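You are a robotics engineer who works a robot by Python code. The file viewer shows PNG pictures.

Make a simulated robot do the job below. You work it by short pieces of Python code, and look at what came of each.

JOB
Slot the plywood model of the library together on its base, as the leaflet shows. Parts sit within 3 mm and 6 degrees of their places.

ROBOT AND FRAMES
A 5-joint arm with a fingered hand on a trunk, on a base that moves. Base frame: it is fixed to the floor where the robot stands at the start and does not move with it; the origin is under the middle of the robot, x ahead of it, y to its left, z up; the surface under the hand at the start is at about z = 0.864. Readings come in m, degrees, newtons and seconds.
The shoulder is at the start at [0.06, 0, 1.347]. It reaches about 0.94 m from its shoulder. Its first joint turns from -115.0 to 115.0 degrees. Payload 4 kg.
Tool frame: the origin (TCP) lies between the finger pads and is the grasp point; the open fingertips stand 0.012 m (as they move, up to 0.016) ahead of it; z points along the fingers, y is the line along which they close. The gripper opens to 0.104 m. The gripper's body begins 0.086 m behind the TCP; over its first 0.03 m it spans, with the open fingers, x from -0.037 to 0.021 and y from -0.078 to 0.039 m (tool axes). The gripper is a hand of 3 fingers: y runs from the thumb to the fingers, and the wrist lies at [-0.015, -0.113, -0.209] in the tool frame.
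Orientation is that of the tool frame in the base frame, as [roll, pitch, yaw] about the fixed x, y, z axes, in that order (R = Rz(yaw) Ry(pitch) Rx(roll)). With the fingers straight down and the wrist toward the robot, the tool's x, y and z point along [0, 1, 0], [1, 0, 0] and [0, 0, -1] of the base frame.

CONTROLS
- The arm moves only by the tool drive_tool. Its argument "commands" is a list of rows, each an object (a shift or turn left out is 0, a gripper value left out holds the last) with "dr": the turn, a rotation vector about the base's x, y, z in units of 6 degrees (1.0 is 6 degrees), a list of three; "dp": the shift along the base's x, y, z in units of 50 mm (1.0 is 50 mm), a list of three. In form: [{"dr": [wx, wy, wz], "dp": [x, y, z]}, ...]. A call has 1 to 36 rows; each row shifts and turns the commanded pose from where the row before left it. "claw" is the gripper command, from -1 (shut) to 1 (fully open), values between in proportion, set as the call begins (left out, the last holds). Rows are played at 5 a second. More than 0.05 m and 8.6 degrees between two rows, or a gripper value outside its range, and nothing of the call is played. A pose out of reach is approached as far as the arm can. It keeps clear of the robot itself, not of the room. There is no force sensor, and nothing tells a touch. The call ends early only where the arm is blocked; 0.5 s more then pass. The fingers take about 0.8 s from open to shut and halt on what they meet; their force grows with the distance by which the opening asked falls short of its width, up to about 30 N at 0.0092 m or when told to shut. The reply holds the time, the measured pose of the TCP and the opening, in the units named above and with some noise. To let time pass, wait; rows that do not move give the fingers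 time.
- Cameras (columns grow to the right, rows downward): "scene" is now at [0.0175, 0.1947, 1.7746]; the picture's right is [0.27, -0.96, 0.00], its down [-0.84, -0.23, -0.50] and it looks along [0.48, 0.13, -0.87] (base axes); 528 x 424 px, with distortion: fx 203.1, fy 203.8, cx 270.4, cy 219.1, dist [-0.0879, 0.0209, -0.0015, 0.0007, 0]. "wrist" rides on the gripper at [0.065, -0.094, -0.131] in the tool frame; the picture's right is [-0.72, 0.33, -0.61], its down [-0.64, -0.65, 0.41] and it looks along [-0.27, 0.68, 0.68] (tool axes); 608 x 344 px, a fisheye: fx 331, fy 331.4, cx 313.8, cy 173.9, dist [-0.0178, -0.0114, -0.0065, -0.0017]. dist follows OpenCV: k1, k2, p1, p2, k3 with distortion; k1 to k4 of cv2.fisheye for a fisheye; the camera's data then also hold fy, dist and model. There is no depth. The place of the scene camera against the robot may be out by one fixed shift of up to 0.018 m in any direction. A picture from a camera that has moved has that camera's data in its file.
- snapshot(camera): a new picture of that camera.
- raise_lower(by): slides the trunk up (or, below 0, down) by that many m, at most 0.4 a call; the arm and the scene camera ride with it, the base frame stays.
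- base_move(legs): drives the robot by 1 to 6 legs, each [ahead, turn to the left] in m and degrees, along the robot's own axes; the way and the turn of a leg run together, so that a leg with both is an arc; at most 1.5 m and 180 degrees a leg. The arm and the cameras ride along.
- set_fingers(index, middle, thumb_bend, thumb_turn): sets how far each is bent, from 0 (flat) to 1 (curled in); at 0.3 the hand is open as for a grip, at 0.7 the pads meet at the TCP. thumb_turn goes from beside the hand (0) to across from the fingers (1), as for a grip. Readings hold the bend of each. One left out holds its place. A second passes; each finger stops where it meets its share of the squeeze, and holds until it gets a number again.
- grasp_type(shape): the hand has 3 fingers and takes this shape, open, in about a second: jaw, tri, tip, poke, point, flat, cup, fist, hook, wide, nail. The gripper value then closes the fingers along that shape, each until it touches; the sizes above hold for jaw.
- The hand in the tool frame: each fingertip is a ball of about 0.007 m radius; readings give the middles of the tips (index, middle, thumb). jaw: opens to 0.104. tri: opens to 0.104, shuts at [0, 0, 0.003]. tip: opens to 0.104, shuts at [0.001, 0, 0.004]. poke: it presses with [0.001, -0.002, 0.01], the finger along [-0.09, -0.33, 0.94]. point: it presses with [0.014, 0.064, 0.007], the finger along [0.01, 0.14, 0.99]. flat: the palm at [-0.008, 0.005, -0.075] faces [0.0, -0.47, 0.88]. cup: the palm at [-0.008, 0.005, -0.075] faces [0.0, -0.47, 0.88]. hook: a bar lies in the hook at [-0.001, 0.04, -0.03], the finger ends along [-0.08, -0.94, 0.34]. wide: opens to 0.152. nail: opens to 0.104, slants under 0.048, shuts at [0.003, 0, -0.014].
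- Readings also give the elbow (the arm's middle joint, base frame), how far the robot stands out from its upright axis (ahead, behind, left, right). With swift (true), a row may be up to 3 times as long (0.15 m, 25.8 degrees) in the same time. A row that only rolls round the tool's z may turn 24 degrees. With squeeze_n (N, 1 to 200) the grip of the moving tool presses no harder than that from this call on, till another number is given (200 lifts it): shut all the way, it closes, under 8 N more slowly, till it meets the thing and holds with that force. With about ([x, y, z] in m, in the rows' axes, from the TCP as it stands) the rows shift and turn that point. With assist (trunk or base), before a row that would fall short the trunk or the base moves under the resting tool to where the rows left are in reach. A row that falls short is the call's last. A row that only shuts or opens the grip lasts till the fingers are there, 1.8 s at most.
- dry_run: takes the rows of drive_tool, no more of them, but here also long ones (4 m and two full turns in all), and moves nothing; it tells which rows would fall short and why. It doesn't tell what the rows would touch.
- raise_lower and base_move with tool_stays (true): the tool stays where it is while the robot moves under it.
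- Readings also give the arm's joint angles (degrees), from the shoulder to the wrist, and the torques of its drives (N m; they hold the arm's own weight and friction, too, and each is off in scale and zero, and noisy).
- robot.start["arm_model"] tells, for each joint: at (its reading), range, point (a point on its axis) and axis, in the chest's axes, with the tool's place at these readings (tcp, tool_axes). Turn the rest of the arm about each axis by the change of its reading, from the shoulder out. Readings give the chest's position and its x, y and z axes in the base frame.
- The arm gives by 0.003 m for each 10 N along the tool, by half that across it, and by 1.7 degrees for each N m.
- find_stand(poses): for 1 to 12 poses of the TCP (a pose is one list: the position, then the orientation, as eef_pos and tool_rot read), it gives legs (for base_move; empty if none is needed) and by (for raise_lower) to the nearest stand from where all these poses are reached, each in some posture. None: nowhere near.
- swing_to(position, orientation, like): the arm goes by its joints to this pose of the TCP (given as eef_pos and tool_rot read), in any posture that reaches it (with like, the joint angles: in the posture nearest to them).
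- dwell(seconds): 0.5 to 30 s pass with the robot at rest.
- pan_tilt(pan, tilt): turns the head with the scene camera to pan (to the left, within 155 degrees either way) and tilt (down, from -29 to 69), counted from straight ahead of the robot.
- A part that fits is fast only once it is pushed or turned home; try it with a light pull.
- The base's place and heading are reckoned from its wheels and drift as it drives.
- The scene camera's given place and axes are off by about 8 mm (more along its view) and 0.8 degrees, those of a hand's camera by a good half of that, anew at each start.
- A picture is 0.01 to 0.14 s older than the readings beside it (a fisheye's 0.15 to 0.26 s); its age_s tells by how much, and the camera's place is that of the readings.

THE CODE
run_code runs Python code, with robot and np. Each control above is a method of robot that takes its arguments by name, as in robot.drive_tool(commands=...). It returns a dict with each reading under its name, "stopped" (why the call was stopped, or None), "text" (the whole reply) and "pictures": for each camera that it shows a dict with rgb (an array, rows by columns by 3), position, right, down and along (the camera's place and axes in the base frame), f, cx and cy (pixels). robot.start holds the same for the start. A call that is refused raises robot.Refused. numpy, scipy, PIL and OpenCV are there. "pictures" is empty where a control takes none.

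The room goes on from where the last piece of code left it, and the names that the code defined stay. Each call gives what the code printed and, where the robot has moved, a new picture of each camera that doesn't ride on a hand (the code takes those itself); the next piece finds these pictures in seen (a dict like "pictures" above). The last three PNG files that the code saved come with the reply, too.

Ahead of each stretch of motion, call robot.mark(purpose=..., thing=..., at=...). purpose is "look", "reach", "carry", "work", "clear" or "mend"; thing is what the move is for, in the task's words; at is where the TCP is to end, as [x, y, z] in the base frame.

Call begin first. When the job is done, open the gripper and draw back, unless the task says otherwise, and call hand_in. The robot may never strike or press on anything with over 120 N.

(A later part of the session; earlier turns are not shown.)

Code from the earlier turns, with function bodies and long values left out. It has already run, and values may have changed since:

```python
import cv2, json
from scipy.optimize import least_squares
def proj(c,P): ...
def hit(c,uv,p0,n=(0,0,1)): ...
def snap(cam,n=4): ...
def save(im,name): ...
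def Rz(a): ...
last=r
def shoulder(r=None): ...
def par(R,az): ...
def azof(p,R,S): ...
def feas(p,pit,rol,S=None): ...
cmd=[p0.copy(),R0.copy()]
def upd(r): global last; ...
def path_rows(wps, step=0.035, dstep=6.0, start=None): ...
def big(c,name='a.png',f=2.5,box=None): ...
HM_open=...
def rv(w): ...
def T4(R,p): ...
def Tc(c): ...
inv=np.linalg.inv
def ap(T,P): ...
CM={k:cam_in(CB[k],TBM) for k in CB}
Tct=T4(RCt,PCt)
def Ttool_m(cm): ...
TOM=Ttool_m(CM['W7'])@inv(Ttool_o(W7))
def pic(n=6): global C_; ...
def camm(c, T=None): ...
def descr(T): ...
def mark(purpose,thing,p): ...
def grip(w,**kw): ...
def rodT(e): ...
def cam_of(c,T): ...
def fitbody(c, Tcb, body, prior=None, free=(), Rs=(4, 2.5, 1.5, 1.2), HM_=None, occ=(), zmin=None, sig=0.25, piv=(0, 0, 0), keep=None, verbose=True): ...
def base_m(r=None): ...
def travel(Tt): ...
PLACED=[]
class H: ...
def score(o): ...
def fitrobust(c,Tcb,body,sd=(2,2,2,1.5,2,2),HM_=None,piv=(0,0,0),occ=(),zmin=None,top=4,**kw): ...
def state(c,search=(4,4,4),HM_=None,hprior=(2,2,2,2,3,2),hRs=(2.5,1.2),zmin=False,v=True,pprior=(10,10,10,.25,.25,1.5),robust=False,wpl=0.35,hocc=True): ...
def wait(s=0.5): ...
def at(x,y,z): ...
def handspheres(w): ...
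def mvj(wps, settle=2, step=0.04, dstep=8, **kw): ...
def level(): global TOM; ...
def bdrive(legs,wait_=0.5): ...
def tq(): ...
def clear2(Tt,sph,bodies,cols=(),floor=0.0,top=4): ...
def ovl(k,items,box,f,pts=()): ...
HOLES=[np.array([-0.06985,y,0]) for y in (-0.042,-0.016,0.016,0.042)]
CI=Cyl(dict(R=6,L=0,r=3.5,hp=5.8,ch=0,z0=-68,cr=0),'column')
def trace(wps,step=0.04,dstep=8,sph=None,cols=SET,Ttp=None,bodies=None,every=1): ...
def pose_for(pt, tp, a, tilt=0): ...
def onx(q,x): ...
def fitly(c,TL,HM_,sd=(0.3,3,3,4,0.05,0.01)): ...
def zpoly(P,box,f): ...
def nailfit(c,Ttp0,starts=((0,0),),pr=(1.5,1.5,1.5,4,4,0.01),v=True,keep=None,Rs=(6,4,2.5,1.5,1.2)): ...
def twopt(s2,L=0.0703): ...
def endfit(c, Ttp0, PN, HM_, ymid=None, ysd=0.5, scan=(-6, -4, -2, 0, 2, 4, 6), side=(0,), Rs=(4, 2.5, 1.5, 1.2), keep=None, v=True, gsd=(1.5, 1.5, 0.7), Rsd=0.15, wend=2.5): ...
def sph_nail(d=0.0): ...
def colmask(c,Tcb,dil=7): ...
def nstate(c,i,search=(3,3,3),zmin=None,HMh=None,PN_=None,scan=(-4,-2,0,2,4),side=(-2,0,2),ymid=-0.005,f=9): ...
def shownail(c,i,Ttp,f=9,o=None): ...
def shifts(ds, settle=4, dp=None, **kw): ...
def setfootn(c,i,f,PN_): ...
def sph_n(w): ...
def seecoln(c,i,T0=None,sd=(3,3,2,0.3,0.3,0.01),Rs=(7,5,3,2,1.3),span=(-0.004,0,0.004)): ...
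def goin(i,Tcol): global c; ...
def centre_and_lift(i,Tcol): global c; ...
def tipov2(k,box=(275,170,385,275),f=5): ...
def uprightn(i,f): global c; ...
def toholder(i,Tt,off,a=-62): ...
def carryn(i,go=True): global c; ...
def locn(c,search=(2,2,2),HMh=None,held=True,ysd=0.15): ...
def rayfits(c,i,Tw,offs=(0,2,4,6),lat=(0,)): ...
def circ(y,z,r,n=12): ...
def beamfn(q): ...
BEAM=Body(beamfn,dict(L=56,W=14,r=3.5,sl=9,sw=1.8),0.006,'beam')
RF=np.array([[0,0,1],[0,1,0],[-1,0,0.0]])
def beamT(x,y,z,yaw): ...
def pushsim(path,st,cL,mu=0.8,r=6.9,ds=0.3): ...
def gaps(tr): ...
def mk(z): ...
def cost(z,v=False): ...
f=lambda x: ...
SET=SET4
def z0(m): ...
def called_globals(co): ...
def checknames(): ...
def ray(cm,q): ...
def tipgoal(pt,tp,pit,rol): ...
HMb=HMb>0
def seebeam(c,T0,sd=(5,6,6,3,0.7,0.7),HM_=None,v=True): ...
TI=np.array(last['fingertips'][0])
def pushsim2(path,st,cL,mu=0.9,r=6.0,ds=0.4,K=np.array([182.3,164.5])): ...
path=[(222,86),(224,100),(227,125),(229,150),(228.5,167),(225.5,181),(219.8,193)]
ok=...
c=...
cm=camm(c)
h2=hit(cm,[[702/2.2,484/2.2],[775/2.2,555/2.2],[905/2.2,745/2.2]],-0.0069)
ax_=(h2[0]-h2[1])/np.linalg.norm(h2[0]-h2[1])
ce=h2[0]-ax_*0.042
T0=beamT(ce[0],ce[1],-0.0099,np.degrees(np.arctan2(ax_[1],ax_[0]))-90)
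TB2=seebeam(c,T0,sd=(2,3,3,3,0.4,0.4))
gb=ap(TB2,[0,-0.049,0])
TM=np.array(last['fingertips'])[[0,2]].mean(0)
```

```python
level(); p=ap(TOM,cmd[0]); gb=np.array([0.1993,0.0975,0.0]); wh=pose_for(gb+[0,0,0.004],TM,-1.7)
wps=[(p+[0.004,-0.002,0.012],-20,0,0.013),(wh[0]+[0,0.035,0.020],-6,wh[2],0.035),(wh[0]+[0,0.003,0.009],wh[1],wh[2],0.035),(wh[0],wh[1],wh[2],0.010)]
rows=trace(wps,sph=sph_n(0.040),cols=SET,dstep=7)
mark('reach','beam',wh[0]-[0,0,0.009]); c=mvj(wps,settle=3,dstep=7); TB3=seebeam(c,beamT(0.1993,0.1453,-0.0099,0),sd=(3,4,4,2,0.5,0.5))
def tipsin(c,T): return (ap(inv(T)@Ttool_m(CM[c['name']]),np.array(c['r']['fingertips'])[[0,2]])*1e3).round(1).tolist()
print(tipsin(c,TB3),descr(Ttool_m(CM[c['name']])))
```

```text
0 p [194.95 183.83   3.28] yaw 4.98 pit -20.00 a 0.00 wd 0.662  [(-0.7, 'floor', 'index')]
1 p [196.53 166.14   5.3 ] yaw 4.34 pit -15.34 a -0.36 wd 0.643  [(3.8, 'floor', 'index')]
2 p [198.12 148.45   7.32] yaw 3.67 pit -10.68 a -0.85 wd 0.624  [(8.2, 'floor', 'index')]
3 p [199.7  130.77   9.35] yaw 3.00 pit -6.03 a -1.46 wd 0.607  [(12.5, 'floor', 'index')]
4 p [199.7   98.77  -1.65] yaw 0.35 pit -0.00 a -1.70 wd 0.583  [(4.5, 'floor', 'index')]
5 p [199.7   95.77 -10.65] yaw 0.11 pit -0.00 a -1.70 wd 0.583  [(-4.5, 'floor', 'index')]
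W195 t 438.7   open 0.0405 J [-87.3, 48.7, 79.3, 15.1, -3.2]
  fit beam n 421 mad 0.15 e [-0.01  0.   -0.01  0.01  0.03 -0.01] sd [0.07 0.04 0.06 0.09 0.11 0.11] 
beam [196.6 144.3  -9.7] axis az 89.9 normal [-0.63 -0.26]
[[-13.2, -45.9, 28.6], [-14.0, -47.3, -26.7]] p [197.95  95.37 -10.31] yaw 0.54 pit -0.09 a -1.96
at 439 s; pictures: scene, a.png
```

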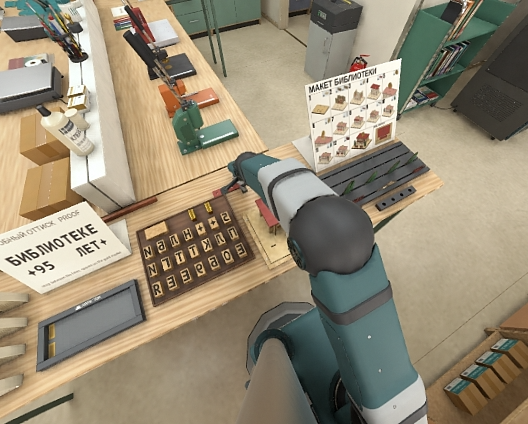

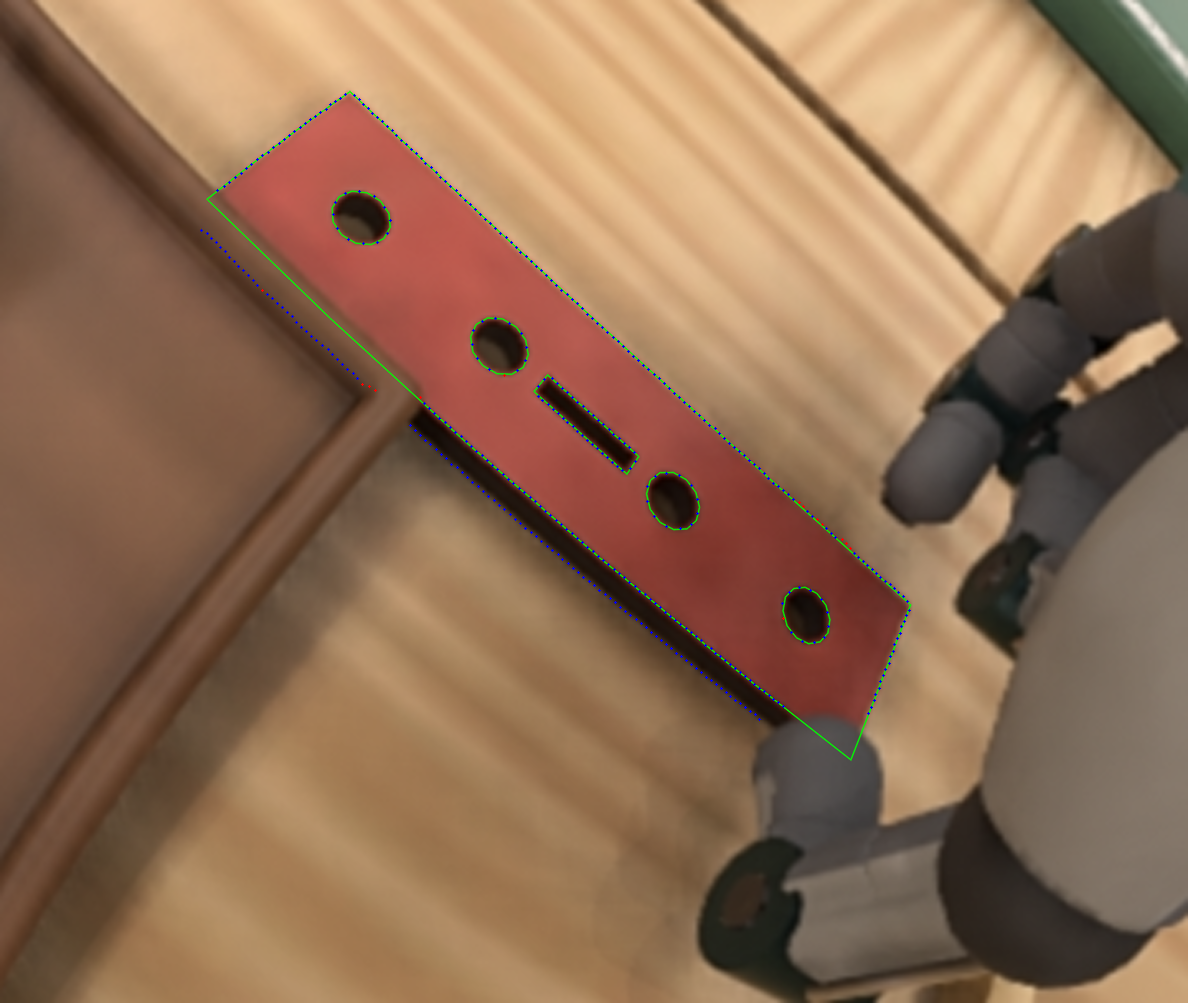

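```python
level(); t0=tq(); c=shifts([(-0.7,-1.0,-4.0),(-0.7,-1.2,-7.2)],settle=3); print((tq()-t0).round(2),last['fingertips']); TB4=seebeam(c,TB3,sd=(2,2,2,1,0.5,0.5)); print(tipsin(c,TB4))
```

```text
W196 t 439.8  tq [-0.26, -20.36, -6.49, -0.76, 0.06]
[-0.1   0.01  0.44 -0.05  0.02] [[0.0023, 0.0273, -0.0138], [-0.0093, -0.0042, -0.0469], [0.0015, -0.028, -0.0151]]
  fit beam n 425 mad 0.13 e [ 0.   -0.   -0.   -0.    0.01  0.01] sd [0.06 0.04 0.05 0.09 0.1  0.1 ] 
beam [197.5 145.1 -10.2] axis az 89.8 normal [-0.69 -0.18]
[[-6.7, -47.8, 28.8], [-7.3, -48.9, -26.5]]
at 440 s; pictures: scene, a.png
```

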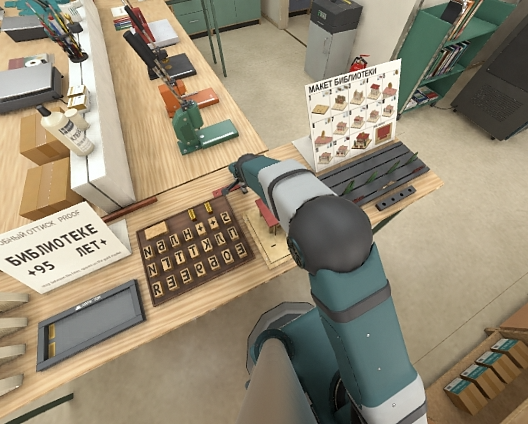

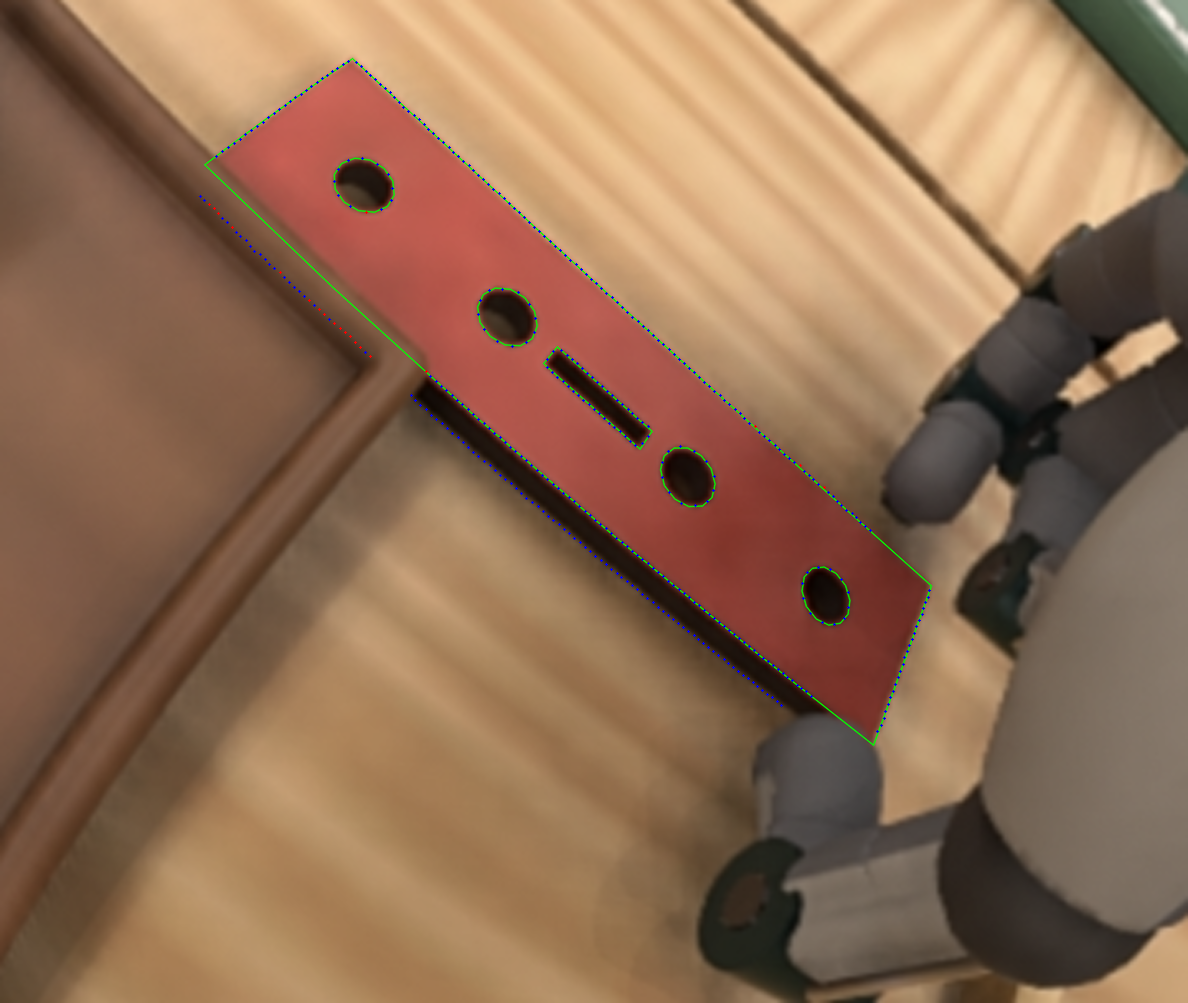

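```python
t0=tq(); r=upd(robot.raise_lower(by=-0.003)); c=pic(); print((tq()-t0).round(2),last['fingertips']); TB5=seebeam(c,TB4,sd=(2,2,2,1,0.5,0.5),v=False); print(tipsin(c,TB5))
if tipsin(c,TB5)[0][0]>-5.6:
    c=grip(None,n=3,squeeze_n=7); TB6=seebeam(c,TB5,sd=(2,3,3,2,2,2)); print(tipsin(c,TB6))
```

```text
[-0.13 -0.17  0.4   0.08  0.  ] [[0.0023, 0.0273, -0.0138], [-0.0093, -0.0042, -0.0469], [0.0015, -0.028, -0.0151]]
  fit beam n 429 mad 0.12 e [-0.   -0.   -0.    0.    0.01  0.  ] sd [0.06 0.04 0.05 0.09 0.1  0.1 ] 
beam [197.3 145.3  -9.2] axis az 90.0 normal [-0.66 -0.09]
[[-3.8, -47.7, 29.0], [-4.3, -48.7, -26.3]]
W198 t 442.4  open 0.0243 [[0.0018, 0.019, -0.0137], [-0.0095, -0.0036, -0.0554], [0.0022, -0.0228, -0.0153]] [0.71, 0.99, 0.5, 1.0] tq [-0.28, -18.97, -5.86, -0.53, 0.02]
  fit beam n 434 mad 0.11 e [ 0.  0.  0.  0. -0. -0.] sd [0.06 0.04 0.05 0.09 0.1  0.1 ] 
beam [198.2 146.3 -10. ] axis az 88.8 normal [-0.52 -0.23]
[[-3.9, -48.0, 21.2], [-5.1, -48.6, -20.6]]
at 442 s; pictures: scene, a.png
```

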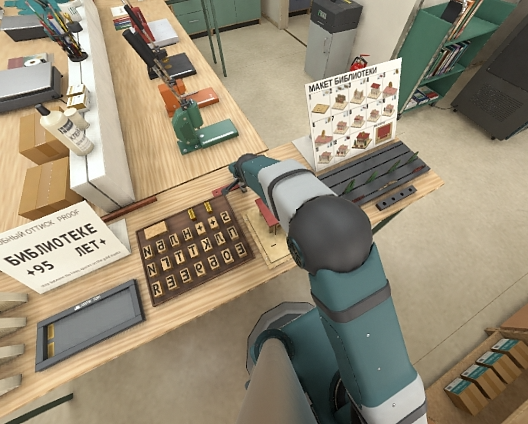

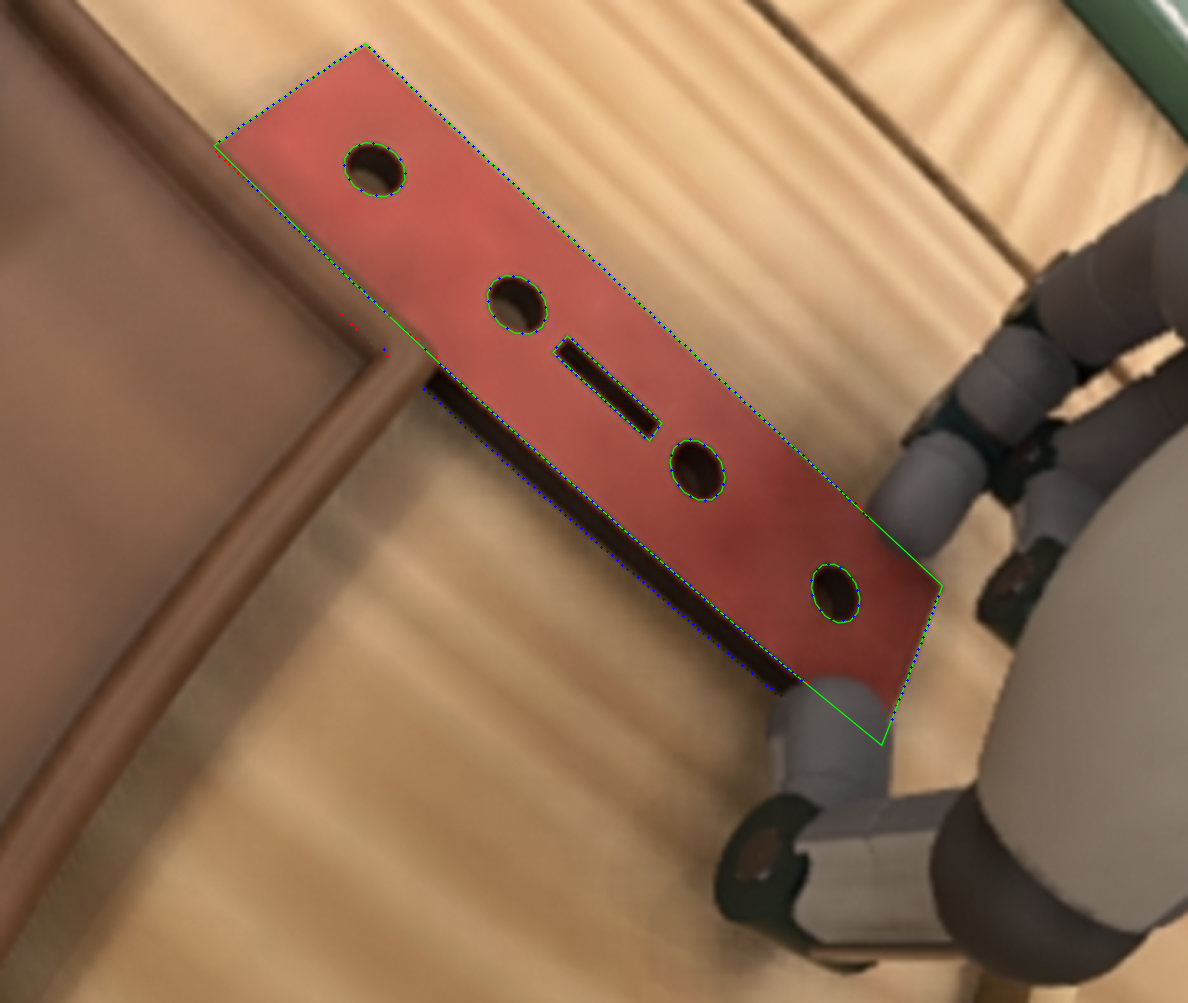

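```python
BG=beamT(HOLES[0][0],0,0.0648,0); mark('carry','beam',np.array([-0.069,-0.052,0.081]))
HMe=np.zeros((344,608),np.uint8)
cv2.fillPoly(HMe,[zpoly([(855,505),(895,430),(990,300),(1060,240),(1188,150),(1188,1003),(700,1003),(700,830),(758,780),(755,700),(800,668),(860,668),(895,705),(905,780),(935,780),(1000,660),(965,615),(925,572),(880,555)],np.array([60,40]),3.3)],1); HMe=(HMe>0)|(HMb&(np.arange(608)[None]>365))
Tcb0=inv(TB6)@Tc(CM[c['name']]); level(); c=shifts([(0.5,0,7),(1.5,0,15),(2.5,0,24)],settle=4); print(last['fingertips'],last['opening'])
BEAM.piv=(0,-0.048,0)
def heldbeam(c,Tcb,ry=(0,),v=True):
    best=None
    for a in ry:
        pv=at(*BEAM.piv); T0=inv(pv@T4(rv(np.radians([0,0,a])),[0,0,0])@inv(pv))@Tcb
        try: Tb,o,cov=fitrobust(c,T0,BEAM,sd=(1.5,1.5,1.5,2,2,3),HM_=HMe,piv=BEAM.piv,verbose=False)
        except Exception as e: continue
        if best is None or score(o)>best[0]: best=(score(o),Tb,o)
    sc,Tb,o=best; T=Tc(camm(c))@inv(Tb); Tp=Tct@inv(Tb)
    print('  held %.0f n %d mad %.2f'%(sc,len(o['r']),np.median(np.abs(o['r']))),'grip in tool',(ap(Tp,BEAM.piv)*1e3).round(1),'long axis in tool',Tp[:3,1].round(3),'slope %.1f az %.1f roll %.1f'%(np.degrees(np.arcsin(T[2,1])),np.degrees(np.arctan2(T[1,1],T[0,1])),np.degrees(np.arcsin(T[2,2]))))
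    if v: save(ovl(c['name'],[(BEAM,Tb,(0,255,0))],(60,40,420,344),3.3,[o]),'a.png')
    return Tb,o
H.Tcb,H.o=heldbeam(c,Tcb0,ry=(0,-4,-8,-12,-16,4)); H.body=BEAM; H.Ttp=Tct@inv(H.Tcb)
```

```text
W199 t 444.0  tq [-0.37, -19.99, -6.89, -0.79, 0.06]
[[0.0018, 0.019, -0.0137], [-0.0088, -0.0031, -0.0579], [0.0022, -0.0219, -0.0143]] 0.0243
  held 367 n 421 mad 0.09 grip in tool [ 2.5 -2.3 -9.4] long axis in tool [0.996 0.026 0.085] slope -6.7 az 88.7 roll 0.5
at 444 s; pictures: scene, a.png
```

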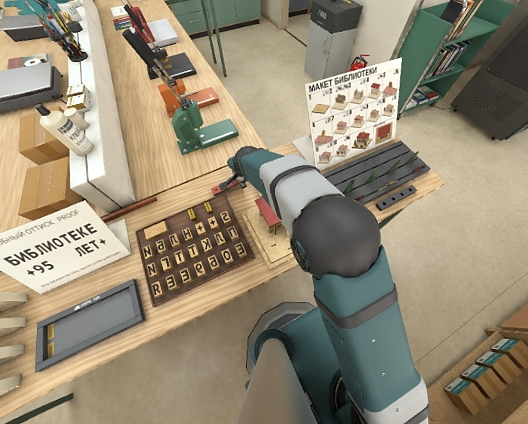

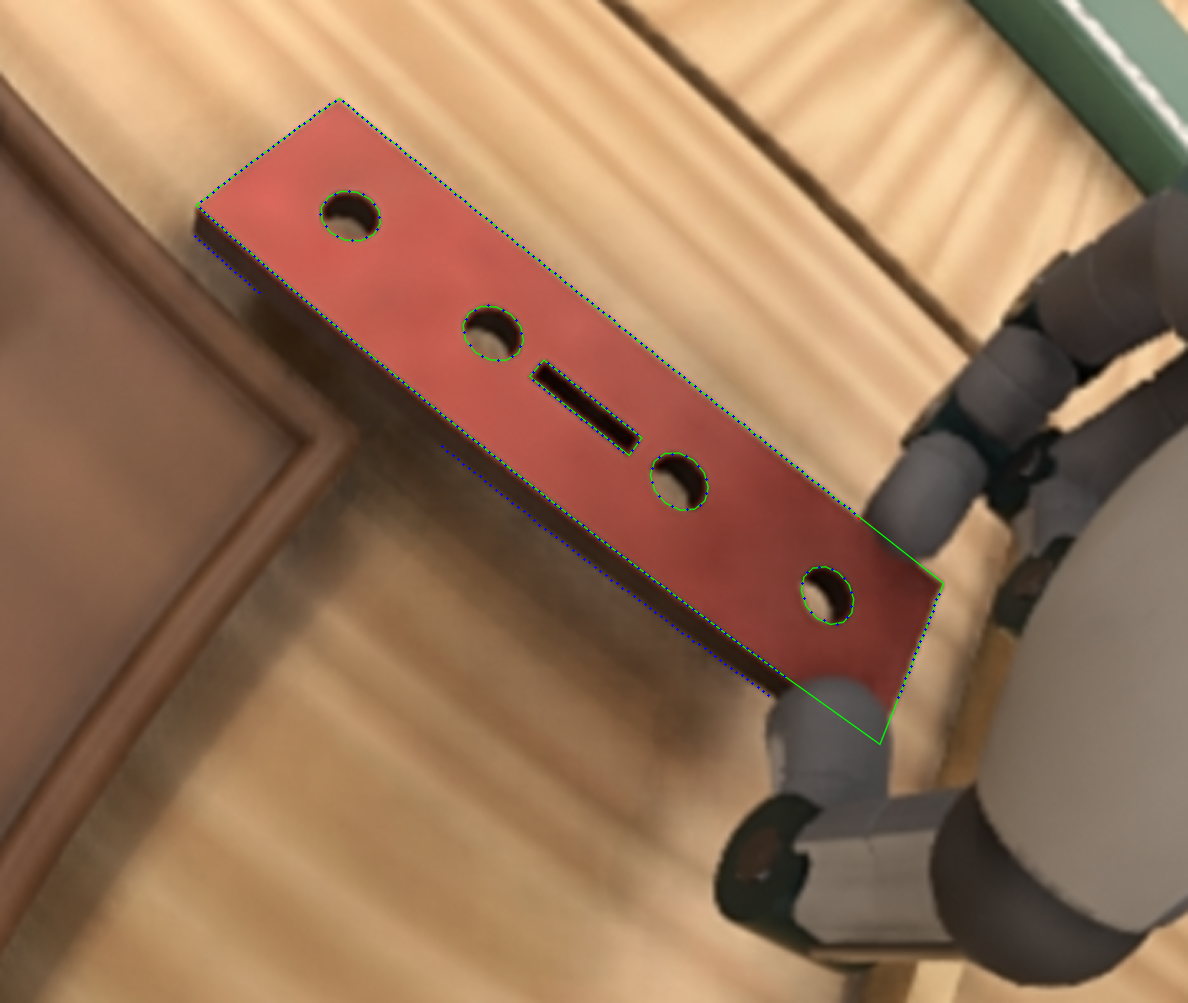

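```python
c=wait(1.0); H.Tcb,H.o=heldbeam(c,H.Tcb,ry=(0,-2),v=False); H.Ttp=Tct@inv(H.Tcb)
KB=np.array([0.003,0.042,0])   # underside of the left hole
def beamgoal(tilt,zl,dx=0,dy=0,yaw=0,roll=0):
    R=Rz(yaw)@rv(np.radians([-tilt,0,0]))@rv(np.radians([0,roll,0]))@RF; return T4(R,np.array([HOLES[3][0]+dx,HOLES[3][1]+dy,zl])-R@KB)
sb=sph_n(0.028)
for tilt in (13,14,15,16):
    Tg=beamgoal(tilt,0.0637); Tt=Tg@inv(H.Ttp); print(tilt,descr(Tt),clear2(Tt,sb,PLACED,SET,top=3),clear2(Tt,sph_n(0.038),PLACED,SET,top=2),'index',(ap(Tt,last['fingertips'][0])*1e3).round(1)); travel(Tt)
print(ap(TOM,shoulder()),base_m())
```

```text
W200 t 445.0 tq [-0.36, -20.1, -6.86, -0.79, 0.05]
  held 368 n 421 mad 0.08 grip in tool [ 2.5 -2.3 -9.4] long axis in tool [0.996 0.026 0.085] slope -6.7 az 88.6 roll 0.6
13 p [-67.5  -48.78  77.92] yaw 1.39 pit -0.56 a -8.12 [(-2.5, 'roof', 'index'), (2.3, 'front wall', 'index'), (19.5, 'dome A', 'index')] [(-2.6, 'roof', 'index'), (-2.1, 'front wall', 'index')] index [-48.5 -44.6  91. ]
travel 0.0921 wrist radial 0.321 azimuth -9.35
14 p [-67.5  -48.52  79.5 ] yaw 1.38 pit -0.59 a -9.11 [(-1.0, 'roof', 'index'), (3.1, 'front wall', 'index'), (19.3, 'dome A', 'index')] [(-1.3, 'front wall', 'index'), (-1.1, 'roof', 'index')] index [-48.5 -44.1  92.5]
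travel 0.0808 wrist radial 0.323 azimuth -10.64
15 p [-67.5  -48.23  81.08] yaw 1.37 pit -0.61 a -10.11 [(0.5, 'roof', 'index'), (3.8, 'front wall', 'index'), (19.2, 'dome A', 'index')] [(-0.2, 'front wall', 'index'), (0.4, 'roof', 'index')] index [-48.5 -43.6  94. ]
travel 0.0694 wrist radial 0.324 azimuth -11.92
16 p [-67.5  -47.91  82.65] yaw 1.36 pit -0.63 a -11.11 [(2.0, 'roof', 'index'), (4.6, 'front wall', 'index'), (19.1, 'dome A', 'index')] [(0.9, 'front wall', 'index'), (1.9, 'roof', 'index')] index [-48.5 -43.1  95.5]
travel 0.0581 wrist radial 0.326 azimuth -13.19
[-0.4973  0.1074  0.1905] (np.float64(-0.49803504274838184), np.float64(0.16736467241661535), np.float64(-89.29692346151602))
at 445 s; pictures: scene
```

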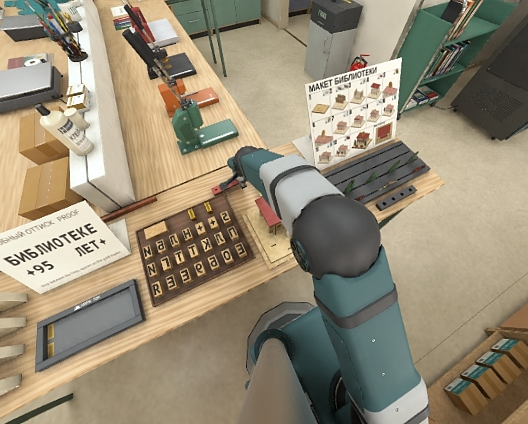

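```python
level(); Tg=beamgoal(16,0.0637); Th=at(-0.005,0,0.016)@Tg@inv(H.Ttp); sdrive=travel(Th); h=np.radians(base_m()[2]); fv=np.array([np.cos(h),np.sin(h),0])
Tpre=at(*(-fv*sdrive))@Th; So=shoulder(); To=inv(TOM)@Tpre; pitB,rolB=par(To[:3,:3],azof(To[:3,3],To[:3,:3],So)); print(descr(Tpre),pitB,rolB)
p=ap(TOM,cmd[0])
wps=[(p+[-0.02,0.005,0.05],0,-5,0.03),(np.array([0.10,0.105,0.115]),0,-8,0.045),(np.array([-0.045,0.085,0.125]),pitB,rolB*0.8,0.045),(Tpre[:3,3]+[-0.004,0.03,0.012],pitB,rolB,0.035),(Tpre[:3,3],pitB,rolB,0.02)]
def beampts(): return np.array([[x,y,z] for x in (0.003,) for y in np.linspace(-0.058,0.058,9) for z in (-0.015,0,0.015)])
def sph_beam(w):
    P,rad,nm=sph_n(w); Q=ap(H.Ttp,beampts()); return np.vstack([P,Q]),np.r_[rad,np.full(len(Q),0.0005)],nm+['beam']*len(Q)
rows=trace(wps,sph=sph_beam(0.028),cols=SET); print(robot.dry_run(commands=rows)['text'][:200])
for k in np.linspace(0,1,5): print(clear2(at(*(fv*sdrive*k))@Tpre,sph_beam(0.028),PLACED,SET,top=2))
```

```text
travel 0.0592 wrist radial 0.321 azimuth -13.19
p [-73.22  11.33  98.65] yaw 1.36 pit -0.63 a -11.11 0.7889440813239048 -18.334404904261433
0 p [191.31  95.37  29.14] yaw 1.16 pit 0.02 a -2.42 wd 0.578  [(21.4, 'floor', 'beam')]
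1 p [181.31  97.87  54.14] yaw 2.18 pit -0.10 a -3.01 wd 0.571  [(45.3, 'floor', 'beam')]
2 p [154.21 100.25  74.43] yaw 3.17 pit -0.15 a -3.61 wd 0.547  [(50.4, 'roof', 'thumb')]
3 p [127.1  102.62  94.71] yaw 4.17 pit -0.21 a -4.21 wd 0.525  [(32.8, 'roof', 'thumb')]
4 p [100. 105. 115.] yaw 5.19 pit -0.27 a -4.80 wd 0.503  [(38.1, 'roof', 'thumb')]
5 p [ 63.75 100.   117.5 ] yaw 6.04 pit -0.20 a -5.83 wd 0.469  [(37.4, 'roof', 'beam')]
6 p [ 27.5  95.  120. ] yaw 6.82 pit -0.15 a -6.85 wd 0.435  [(38.8, 'roof', 'beam')]
7 p [ -8.75  90.   122.5 ] yaw 7.52 pit -0.12 a -7.89 wd 0.401  [(39.9, 'roof', 'beam')]
8 p [-45.  85. 125.] yaw 8.12 pit -0.12 a -8.93 wd 0.368  [(41.0, 'roof', 'beam')]
9 p [-61.11  63.16 117.82] yaw 6.74 pit -0.37 a -10.02 wd 0.352  [(28.9, 'roof', 'beam')]
10 p [-77.22  41.33 110.65] yaw 5.18 pit -0.63 a -11.11 wd 0.337  [(24.2, 'roof', 'beam')]
11 p [-75.22  26.33 104.65] yaw 3.25 pit -0.63 a -11.11 wd 0.339  [(15.9, 'roof', 'beam')]
12 p [-73.22  11.33  98.65] yaw 1.36 pit -0.63 a -11.11 wd 0.342  [(10.1, 'roof', 'beam')]
every row is in reach
fingertips at the last pose, as now bent (base frame): [[0.295, 0.306, 0.985], [0.28, 0.29, 1.031], [0.263, 0.28, 0.986]]
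[(10.1, 'roof', 'beam'), (11.5, 'dome B', 'middle')]
[(8.0, 'dome B', 'index'), (9.9, 'roof', 'beam')]
[(6.1, 'dome B', 'index'), (9.7, 'roof', 'beam')]
[(9.6, 'roof', 'beam'), (9.6, 'side wall L', 'beam')]
[(9.4, 'roof', 'beam'), (10.2, 'col3', 'beam')]
at 445 s; pictures: scene
```

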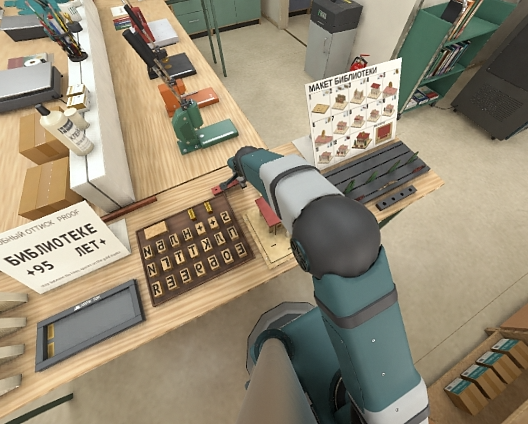

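```python
pp=Tpre[:3,3]+[-0.008,0,0.003]
wps=[(p+[-0.02,0.005,0.05],0,-5,0.03),(np.array([0.10,0.105,0.115]),0,-8,0.045),(np.array([-0.050,0.085,0.125]),pitB,rolB*0.8,0.045),(pp+[-0.003,0.03,0.012],pitB,rolB,0.035),(pp,pitB,rolB,0.02)]
c=mvj(wps,settle=0); c=bdrive([(sdrive,0)]); big(c,'b.png',2.2)
H.Tcb,H.o=heldbeam(c,H.Tcb,ry=(0,-3),v=False); H.Ttp=Tct@inv(H.Tcb); H.goal=Tg
```

```text
W201 t 448.1   open 0.0 J [-76.1, -1.4, 135.4, 8.2, -18.1]
W202 t 449.6   base [ -0.4982   0.1675 -89.2969] -> [ -0.4969   0.1084 -89.3256]
  held 44 n 152 mad 0.41 grip in tool [ 4.8 -0.4 -9.3] long axis in tool [0.993 0.009 0.117] slope -17.7 az 90.8 roll 1.3
at 450 s; pictures: scene, b.png
```

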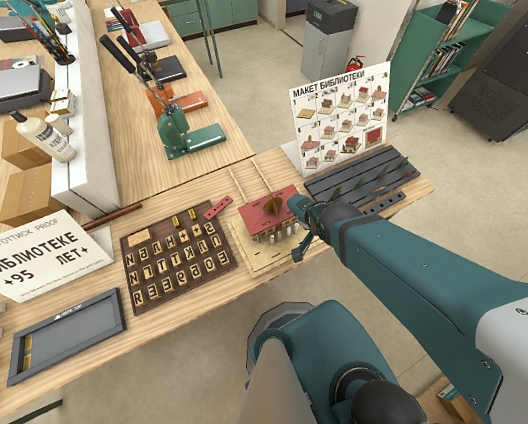

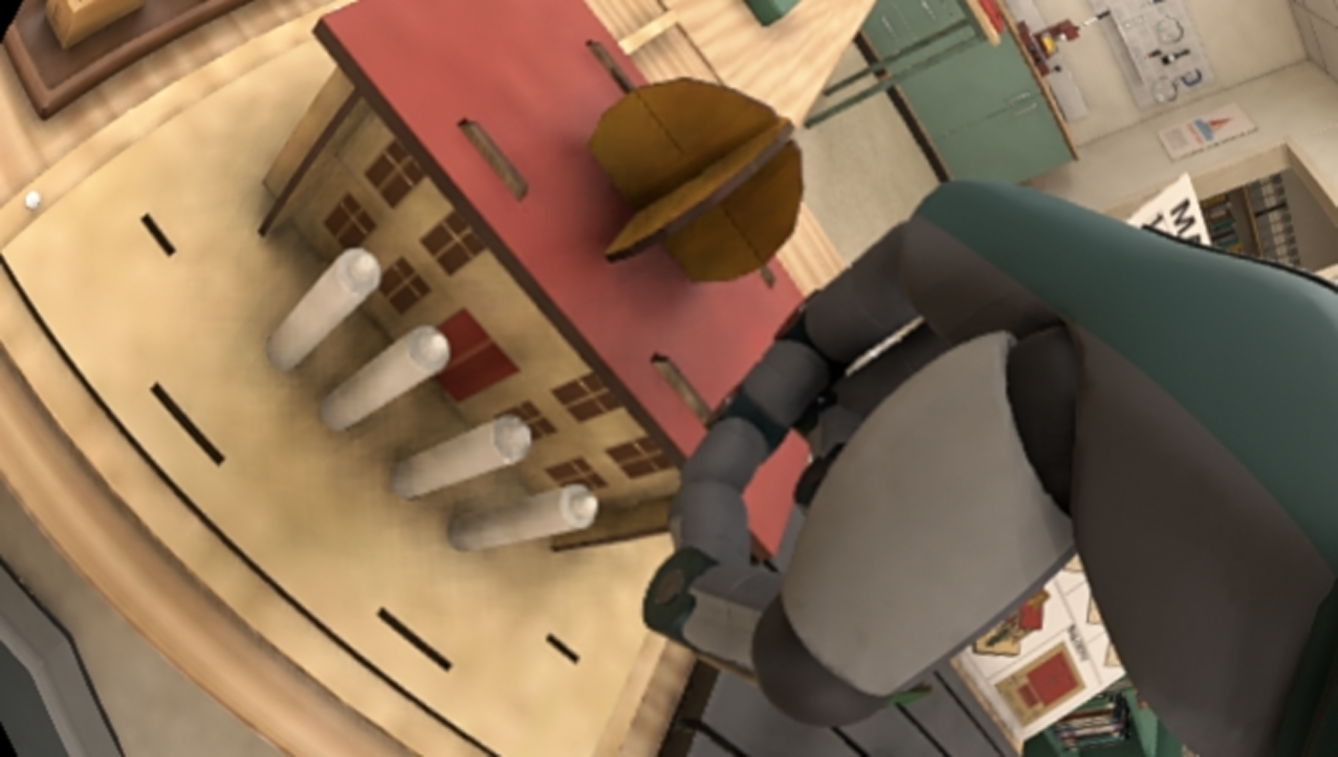

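```python
H.body=None; cm=state(c,search=(5,5,5),HM_=HMe); cW202=c
s=snap('scene',8); S202=s; big(s,'b.png',7,box=(130,150,300,290))
```

```text
scene plate:178/0.06 front wall:406/0.21 back wall:23/0.28 side wall L:80/0.28 side wall R:66/0.46 roof:355/0.31 dome A:102/0.34 dome B:103/0.83 e [-1.49 -0.01  0.81 -0.1   0.61 -0.21] sd [0.04 0.08 0.13 0.07 0.06 0.04]
  tool p [-78.62 -46.01 101.65] yaw 1.31 pit 0.06 a -10.93  vis-read [ 1.6 -0.5  0.3]
at 450 s; pictures: b.png
```

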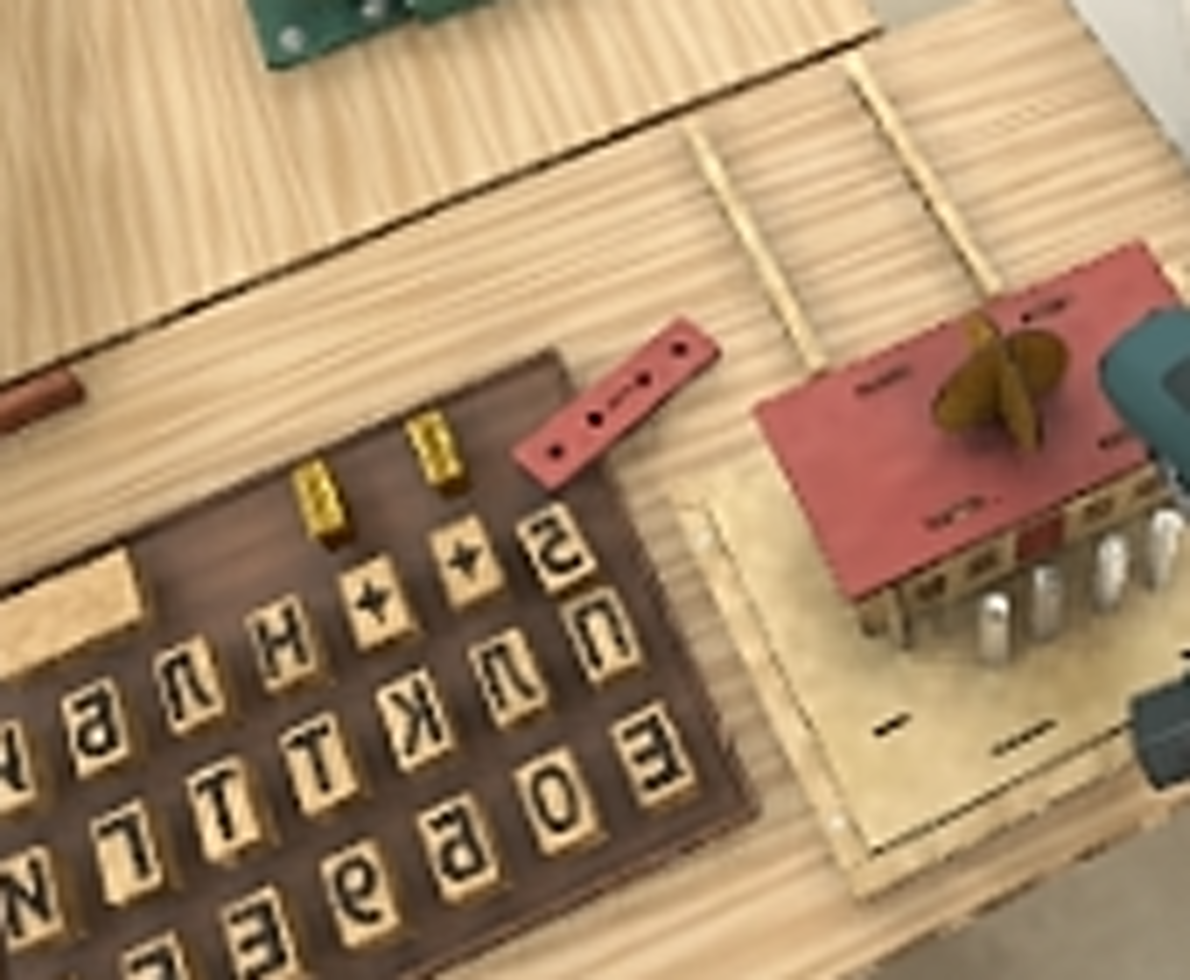

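```python
Ms=TOM@Tc(s); sm=cam_of(s,Ms)
def spx(q): return np.array(q)/7+[130,150]-0.43
ref=hit(sm,[spx((556,347)),spx((765,808))],-0.001); print('tray corners',(ref*1e3).round(1)); off=np.array([0.1825,0.165,0])-ref[0]*[1,1,0]; print(off)
for q,z in [((680,348),0.001-0.004),((644,380),0.002),((596,417),0.007),((556,452),0.012)]: print(((hit(sm,[spx(q)],z)[0]+off)*1e3).round(1))
for q in [(557,543),(468,562)]: print('letter',((hit(sm,[spx(q)],0.018)[0]+off)*1e3).round(1))
# pins
cm=CM['W202']; T=Tc(cm); ims=[]; PINS=[]
for i in range(4):
    T0=at(HOLES[i][0],HOLES[i][1],0.0618); best=None
    for a in (-2,0,2):
      for b in (-2,0,2):
        pv=at(0,0,-0.066); T1=T0@pv@T4(rv(np.radians([a,b,0])),[0,0,0])@inv(pv)
        Tb,o,cov=fitbody(cW202,inv(T1)@T,CI,prior=(0.25,0.25,0.7,2,2,0.01),Rs=(3,2,1.2),HM_=HMe,piv=(0,0,-0.066),keep=lambda P,k:P[:,2]>-0.059,verbose=False)
        if best is None or score(o)>best[0]: best=(score(o),Tb,o)
    _,Tb,o=best; Tm=T@inv(Tb); PINS.append(Tm[:3,3]); print(i,'shoulder - hole',((Tm[:3,3]-HOLES[i])*1e3).round(2),len(o['r'])); ims.append((CI,Tb,(0,255,0)))
save(ovl('W202',ims,(110,100,290,265),6.5),'a.png')
```

```text
tray corners [[183.5 159.3  -1. ]
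 [-83.4 156.3  -1. ]]
[-0.001   0.0057  0.    ]
[153.6 108.   -3. ]
[141.  131.4   2. ]
[128.8 160.3   7. ]
[116.3 184.2  12. ]
letter [ 67.1 199.2  18. ]
letter [ 77.  239.7  18. ]
0 shoulder - hole [ 0.23 -0.67 61.16] 54
1 shoulder - hole [ 0.78 -0.47 60.88] 58
2 shoulder - hole [-0.01 -0.57 60.84] 60
3 shoulder - hole [-0.06 -0.72 60.79] 62
at 450 s; pictures: a.png
```

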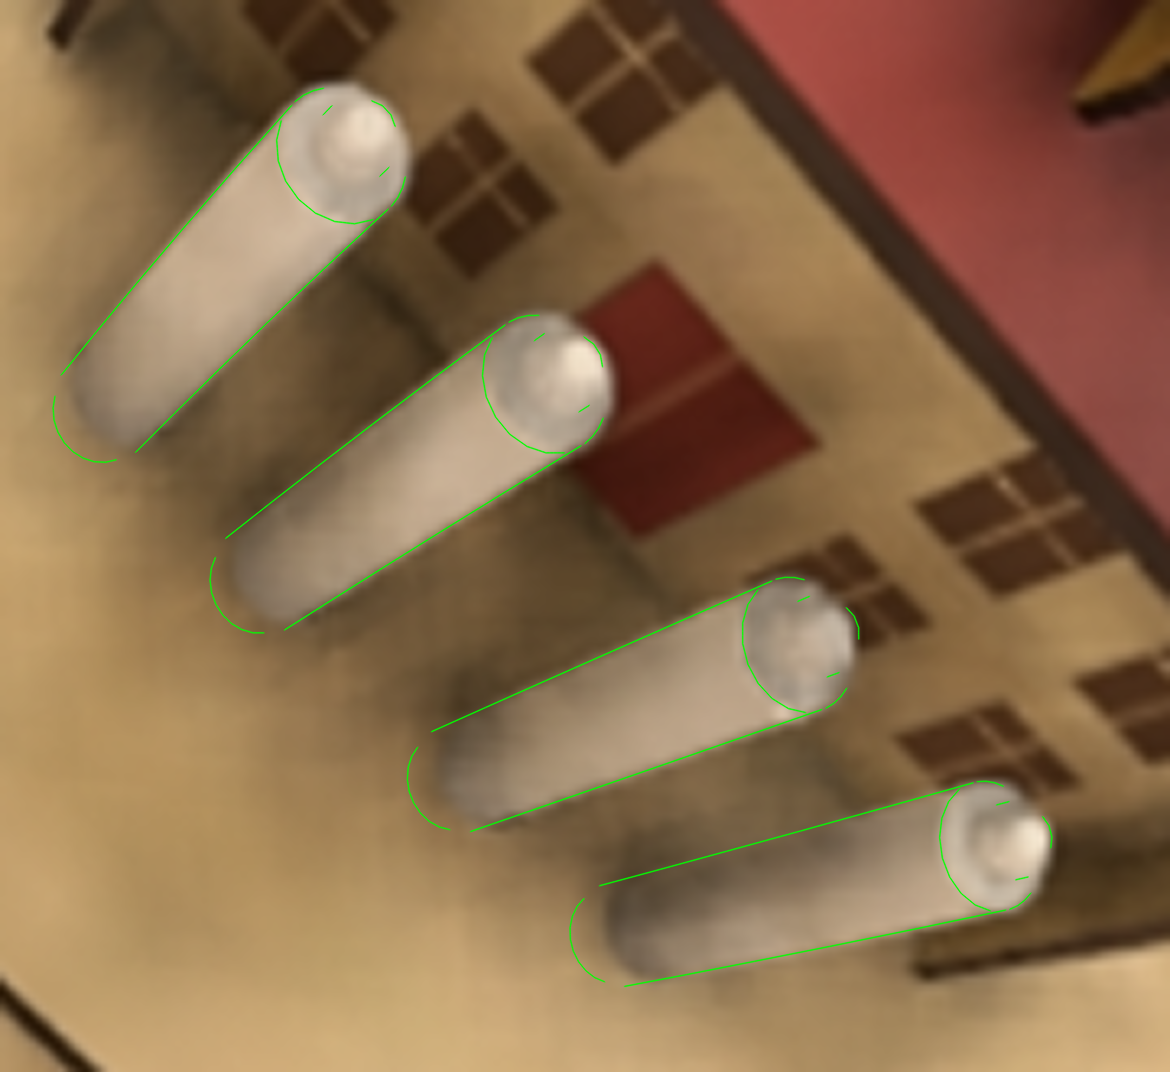

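```python
level(); p=ap(TOM,cmd[0]); ph=np.array([0.150,0.100,0.050])
wps=[(p+[-0.006,0.02,0.025],0,-14,0.03),(np.array([-0.06,0.085,0.135]),0,-6,0.048),(np.array([0.09,0.105,0.120]),0,0,0.048),(np.array([0.140,0.102,0.075]),0,0,0.04),(ph,0,0,0.028)]
rows=trace(wps,sph=sph_n(0.004),cols=SET); print(clear2(TOM@T4(feas(ap(inv(TOM),ph),0,0),ap(inv(TOM),ph)),handspheres(0.104),PLACED,SET))
```

```text
0 p [-81.62 -36.01 114.15] yaw 0.79 pit -0.66 a -9.65 wd 0.337  [(32.4, 'dome B', 'index')]
1 p [-84.62 -26.01 126.65] yaw 0.29 pit -0.82 a -8.37 wd 0.339  [(39.1, 'dome B', 'index')]
2 p [-76.41  10.99 129.43] yaw 3.12 pit -0.54 a -6.79 wd 0.343  [(32.9, 'dome B', 'middle')]
3 p [-68.21  48.   132.22] yaw 5.83 pit -0.31 a -5.20 wd 0.350  [(46.0, 'dome A', 'middle')]
4 p [-60.  85. 135.] yaw 8.37 pit -0.15 a -3.61 wd 0.359  [(55.0, 'roof', 'index')]
5 p [-22.5   90.   131.25] yaw 7.38 pit -0.08 a -2.71 wd 0.392  [(51.3, 'roof', 'index')]
6 p [ 15.   95.  127.5] yaw 6.36 pit -0.04 a -1.80 wd 0.426  [(47.7, 'roof', 'index')]
7 p [ 52.5  100.   123.75] yaw 5.31 pit -0.01 a -0.90 wd 0.460  [(44.6, 'roof', 'thumb')]
8 p [ 90. 105. 120.] yaw 4.25 pit -0.00 a -0.00 wd 0.494  [(43.3, 'roof', 'thumb')]
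9 p [115.  103.5  97.5] yaw 3.93 pit -0.00 a -0.00 wd 0.512  [(34.7, 'roof', 'thumb')]
10 p [140. 102.  75.] yaw 3.64 pit -0.00 a -0.00 wd 0.532  [(47.0, 'roof', 'thumb')]
11 p [150. 100.  50.] yaw 3.41 pit -0.00 a -0.00 wd 0.538  [(47.7, 'roof', 'thumb')]
[(29.8, 'roof', 'thumb'), (33.2, 'side wall L', 'thumb'), (39.0, 'floor', 'index'), (41.9, 'back wall', 'thumb')]
at 450 s; pictures: none, as the robot has not moved
```

```python
mark('mend','beam',np.array([0.140,0.103,0.0])); c=mvj(wps,settle=0)
r=upd(robot.grasp_type(shape='jaw')); c=pic(); print(last['fingertips']); big(c,'b.png',2.2)
```

```text
W203 t 452.4   open 0.0 J [-92.4, 35.6, 91.4, 16.0, -0.2]
[[0.0047, 0.0544, 0.0043], [-0.0111, 0.051, 0.0041], [0.0009, -0.056, 0.0032]]
at 453 s; pictures: scene, b.png
```

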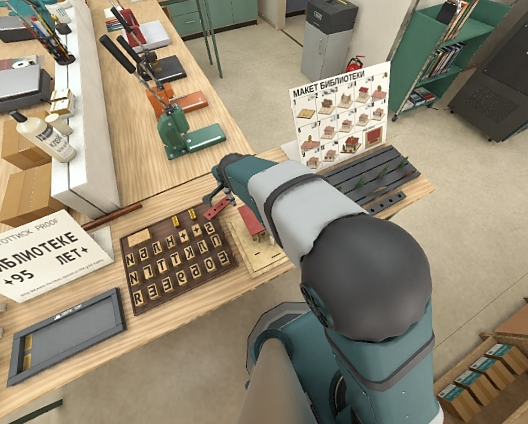

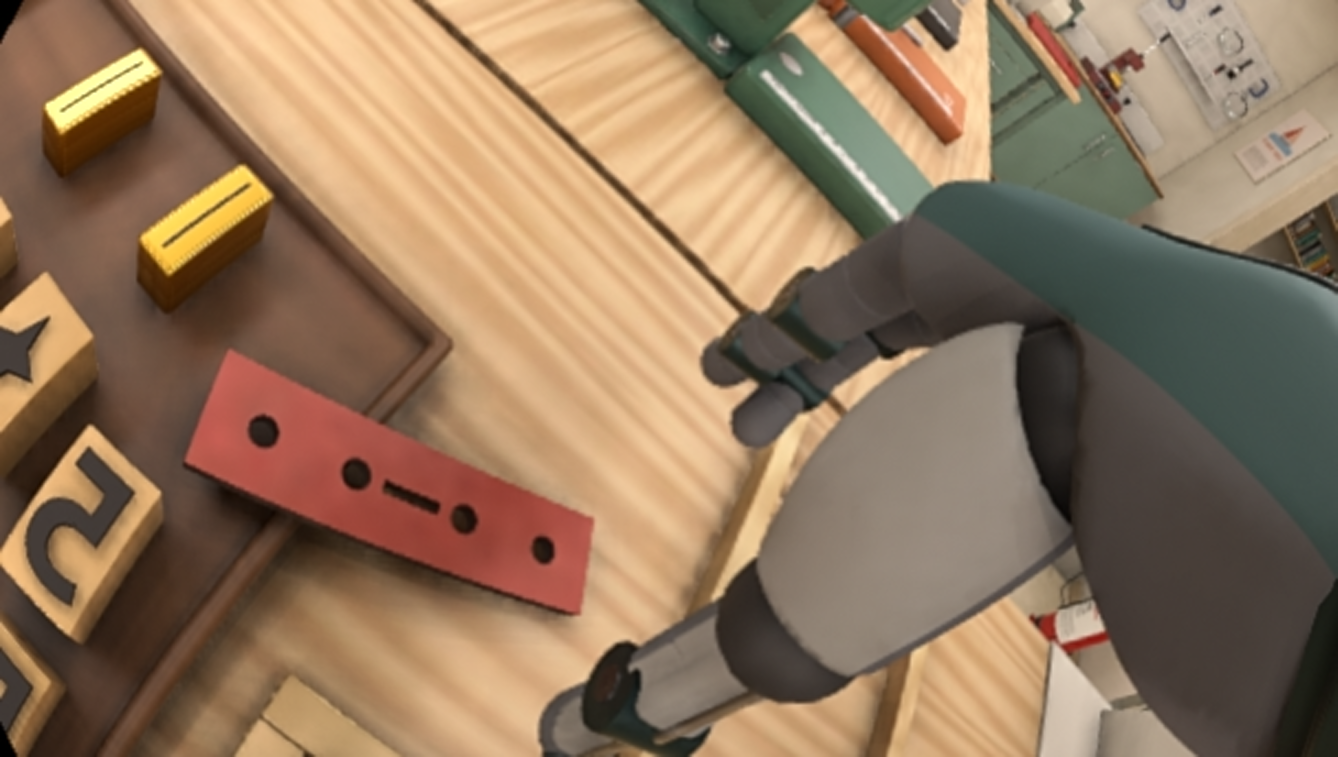

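```python
level(); cm=camm(c); CM[c['name']]=cm
def pnp_beam(c,pts,T0):
    P=np.array([[-0.003,0.058,0.015],[-0.003,0.058,-0.015],[-0.003,-0.058,-0.015],[-0.003,-0.058,0.015]]); cm=camm(c)
    s_=least_squares(lambda x:(proj(cm,ap(T0@rodT(x),P))-pts).ravel(),np.zeros(6),x_scale=1e-3); return T0@rodT(s_.x)
T0=pnp_beam(c,np.array([(231,350),(186,461),(580,612),(594,519)])/2.2-0.27,beamT(0.135,0.146,0,24))
TB7=seebeam(c,T0,sd=(2,2,2,1.5,2,1.5),HM_=HM_open)
print('slope',np.degrees(np.arcsin(TB7[2,1])),'roll',np.degrees(np.arcsin(TB7[2,2])))
print('bottom corners',(ap(TB7,np.array([[0.003,0.058,0.015],[0.003,0.058,-0.015],[0.003,-0.058,-0.015],[0.003,-0.058,0.015]]))*1e3).round(1).tolist())
print('letter 5',(hit(cm,np.array([(91,425),(161,492),(78,641),(2,563)])/2.2,0.0155)*1e3).round(1).tolist())
print('before',(hit(CM['W192'],np.array([(431,257),(467,289),(410,343),(376,313)])/2.2,0.018)*1e3).round(1).tolist())
print('plate corner',(hit(cm,np.array([(290,677)])/2.2,-0.003)*1e3).round(1),'tray',(hit(cm,np.array([(452,343)])/2.2,0.0)*1e3).round(1))
```

```text
fit beam n 364 mad 0.11 e [-0.03  0.01 -0.01 -0.01  0.03  0.03] sd [0.19 0.05 0.07 0.06 0.26 0.17] 
beam [134.4 147.2  -1.3] axis az 113.5 normal [-0.7  7.7]
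slope 7.365836131945363 roll 2.4123478119306228
bottom corners [[125.2, 206.2, 3.8], [97.6, 194.4, 2.5], [143.6, 88.9, -12.3], [171.1, 100.8, -11.1]]
letter 5 [[84.8, 213.5, 15.5], [86.9, 191.0, 15.5], [48.6, 184.8, 15.5], [46.3, 208.7, 15.5]]
before [[97.6, 206.7, 18.0], [96.8, 183.6, 18.0], [58.0, 188.3, 18.0], [58.7, 209.0, 18.0]]
plate corner [[ 78.5 143.6  -3. ]] tray [[179.9 165.8   0. ]]
at 453 s; pictures: a.png
```

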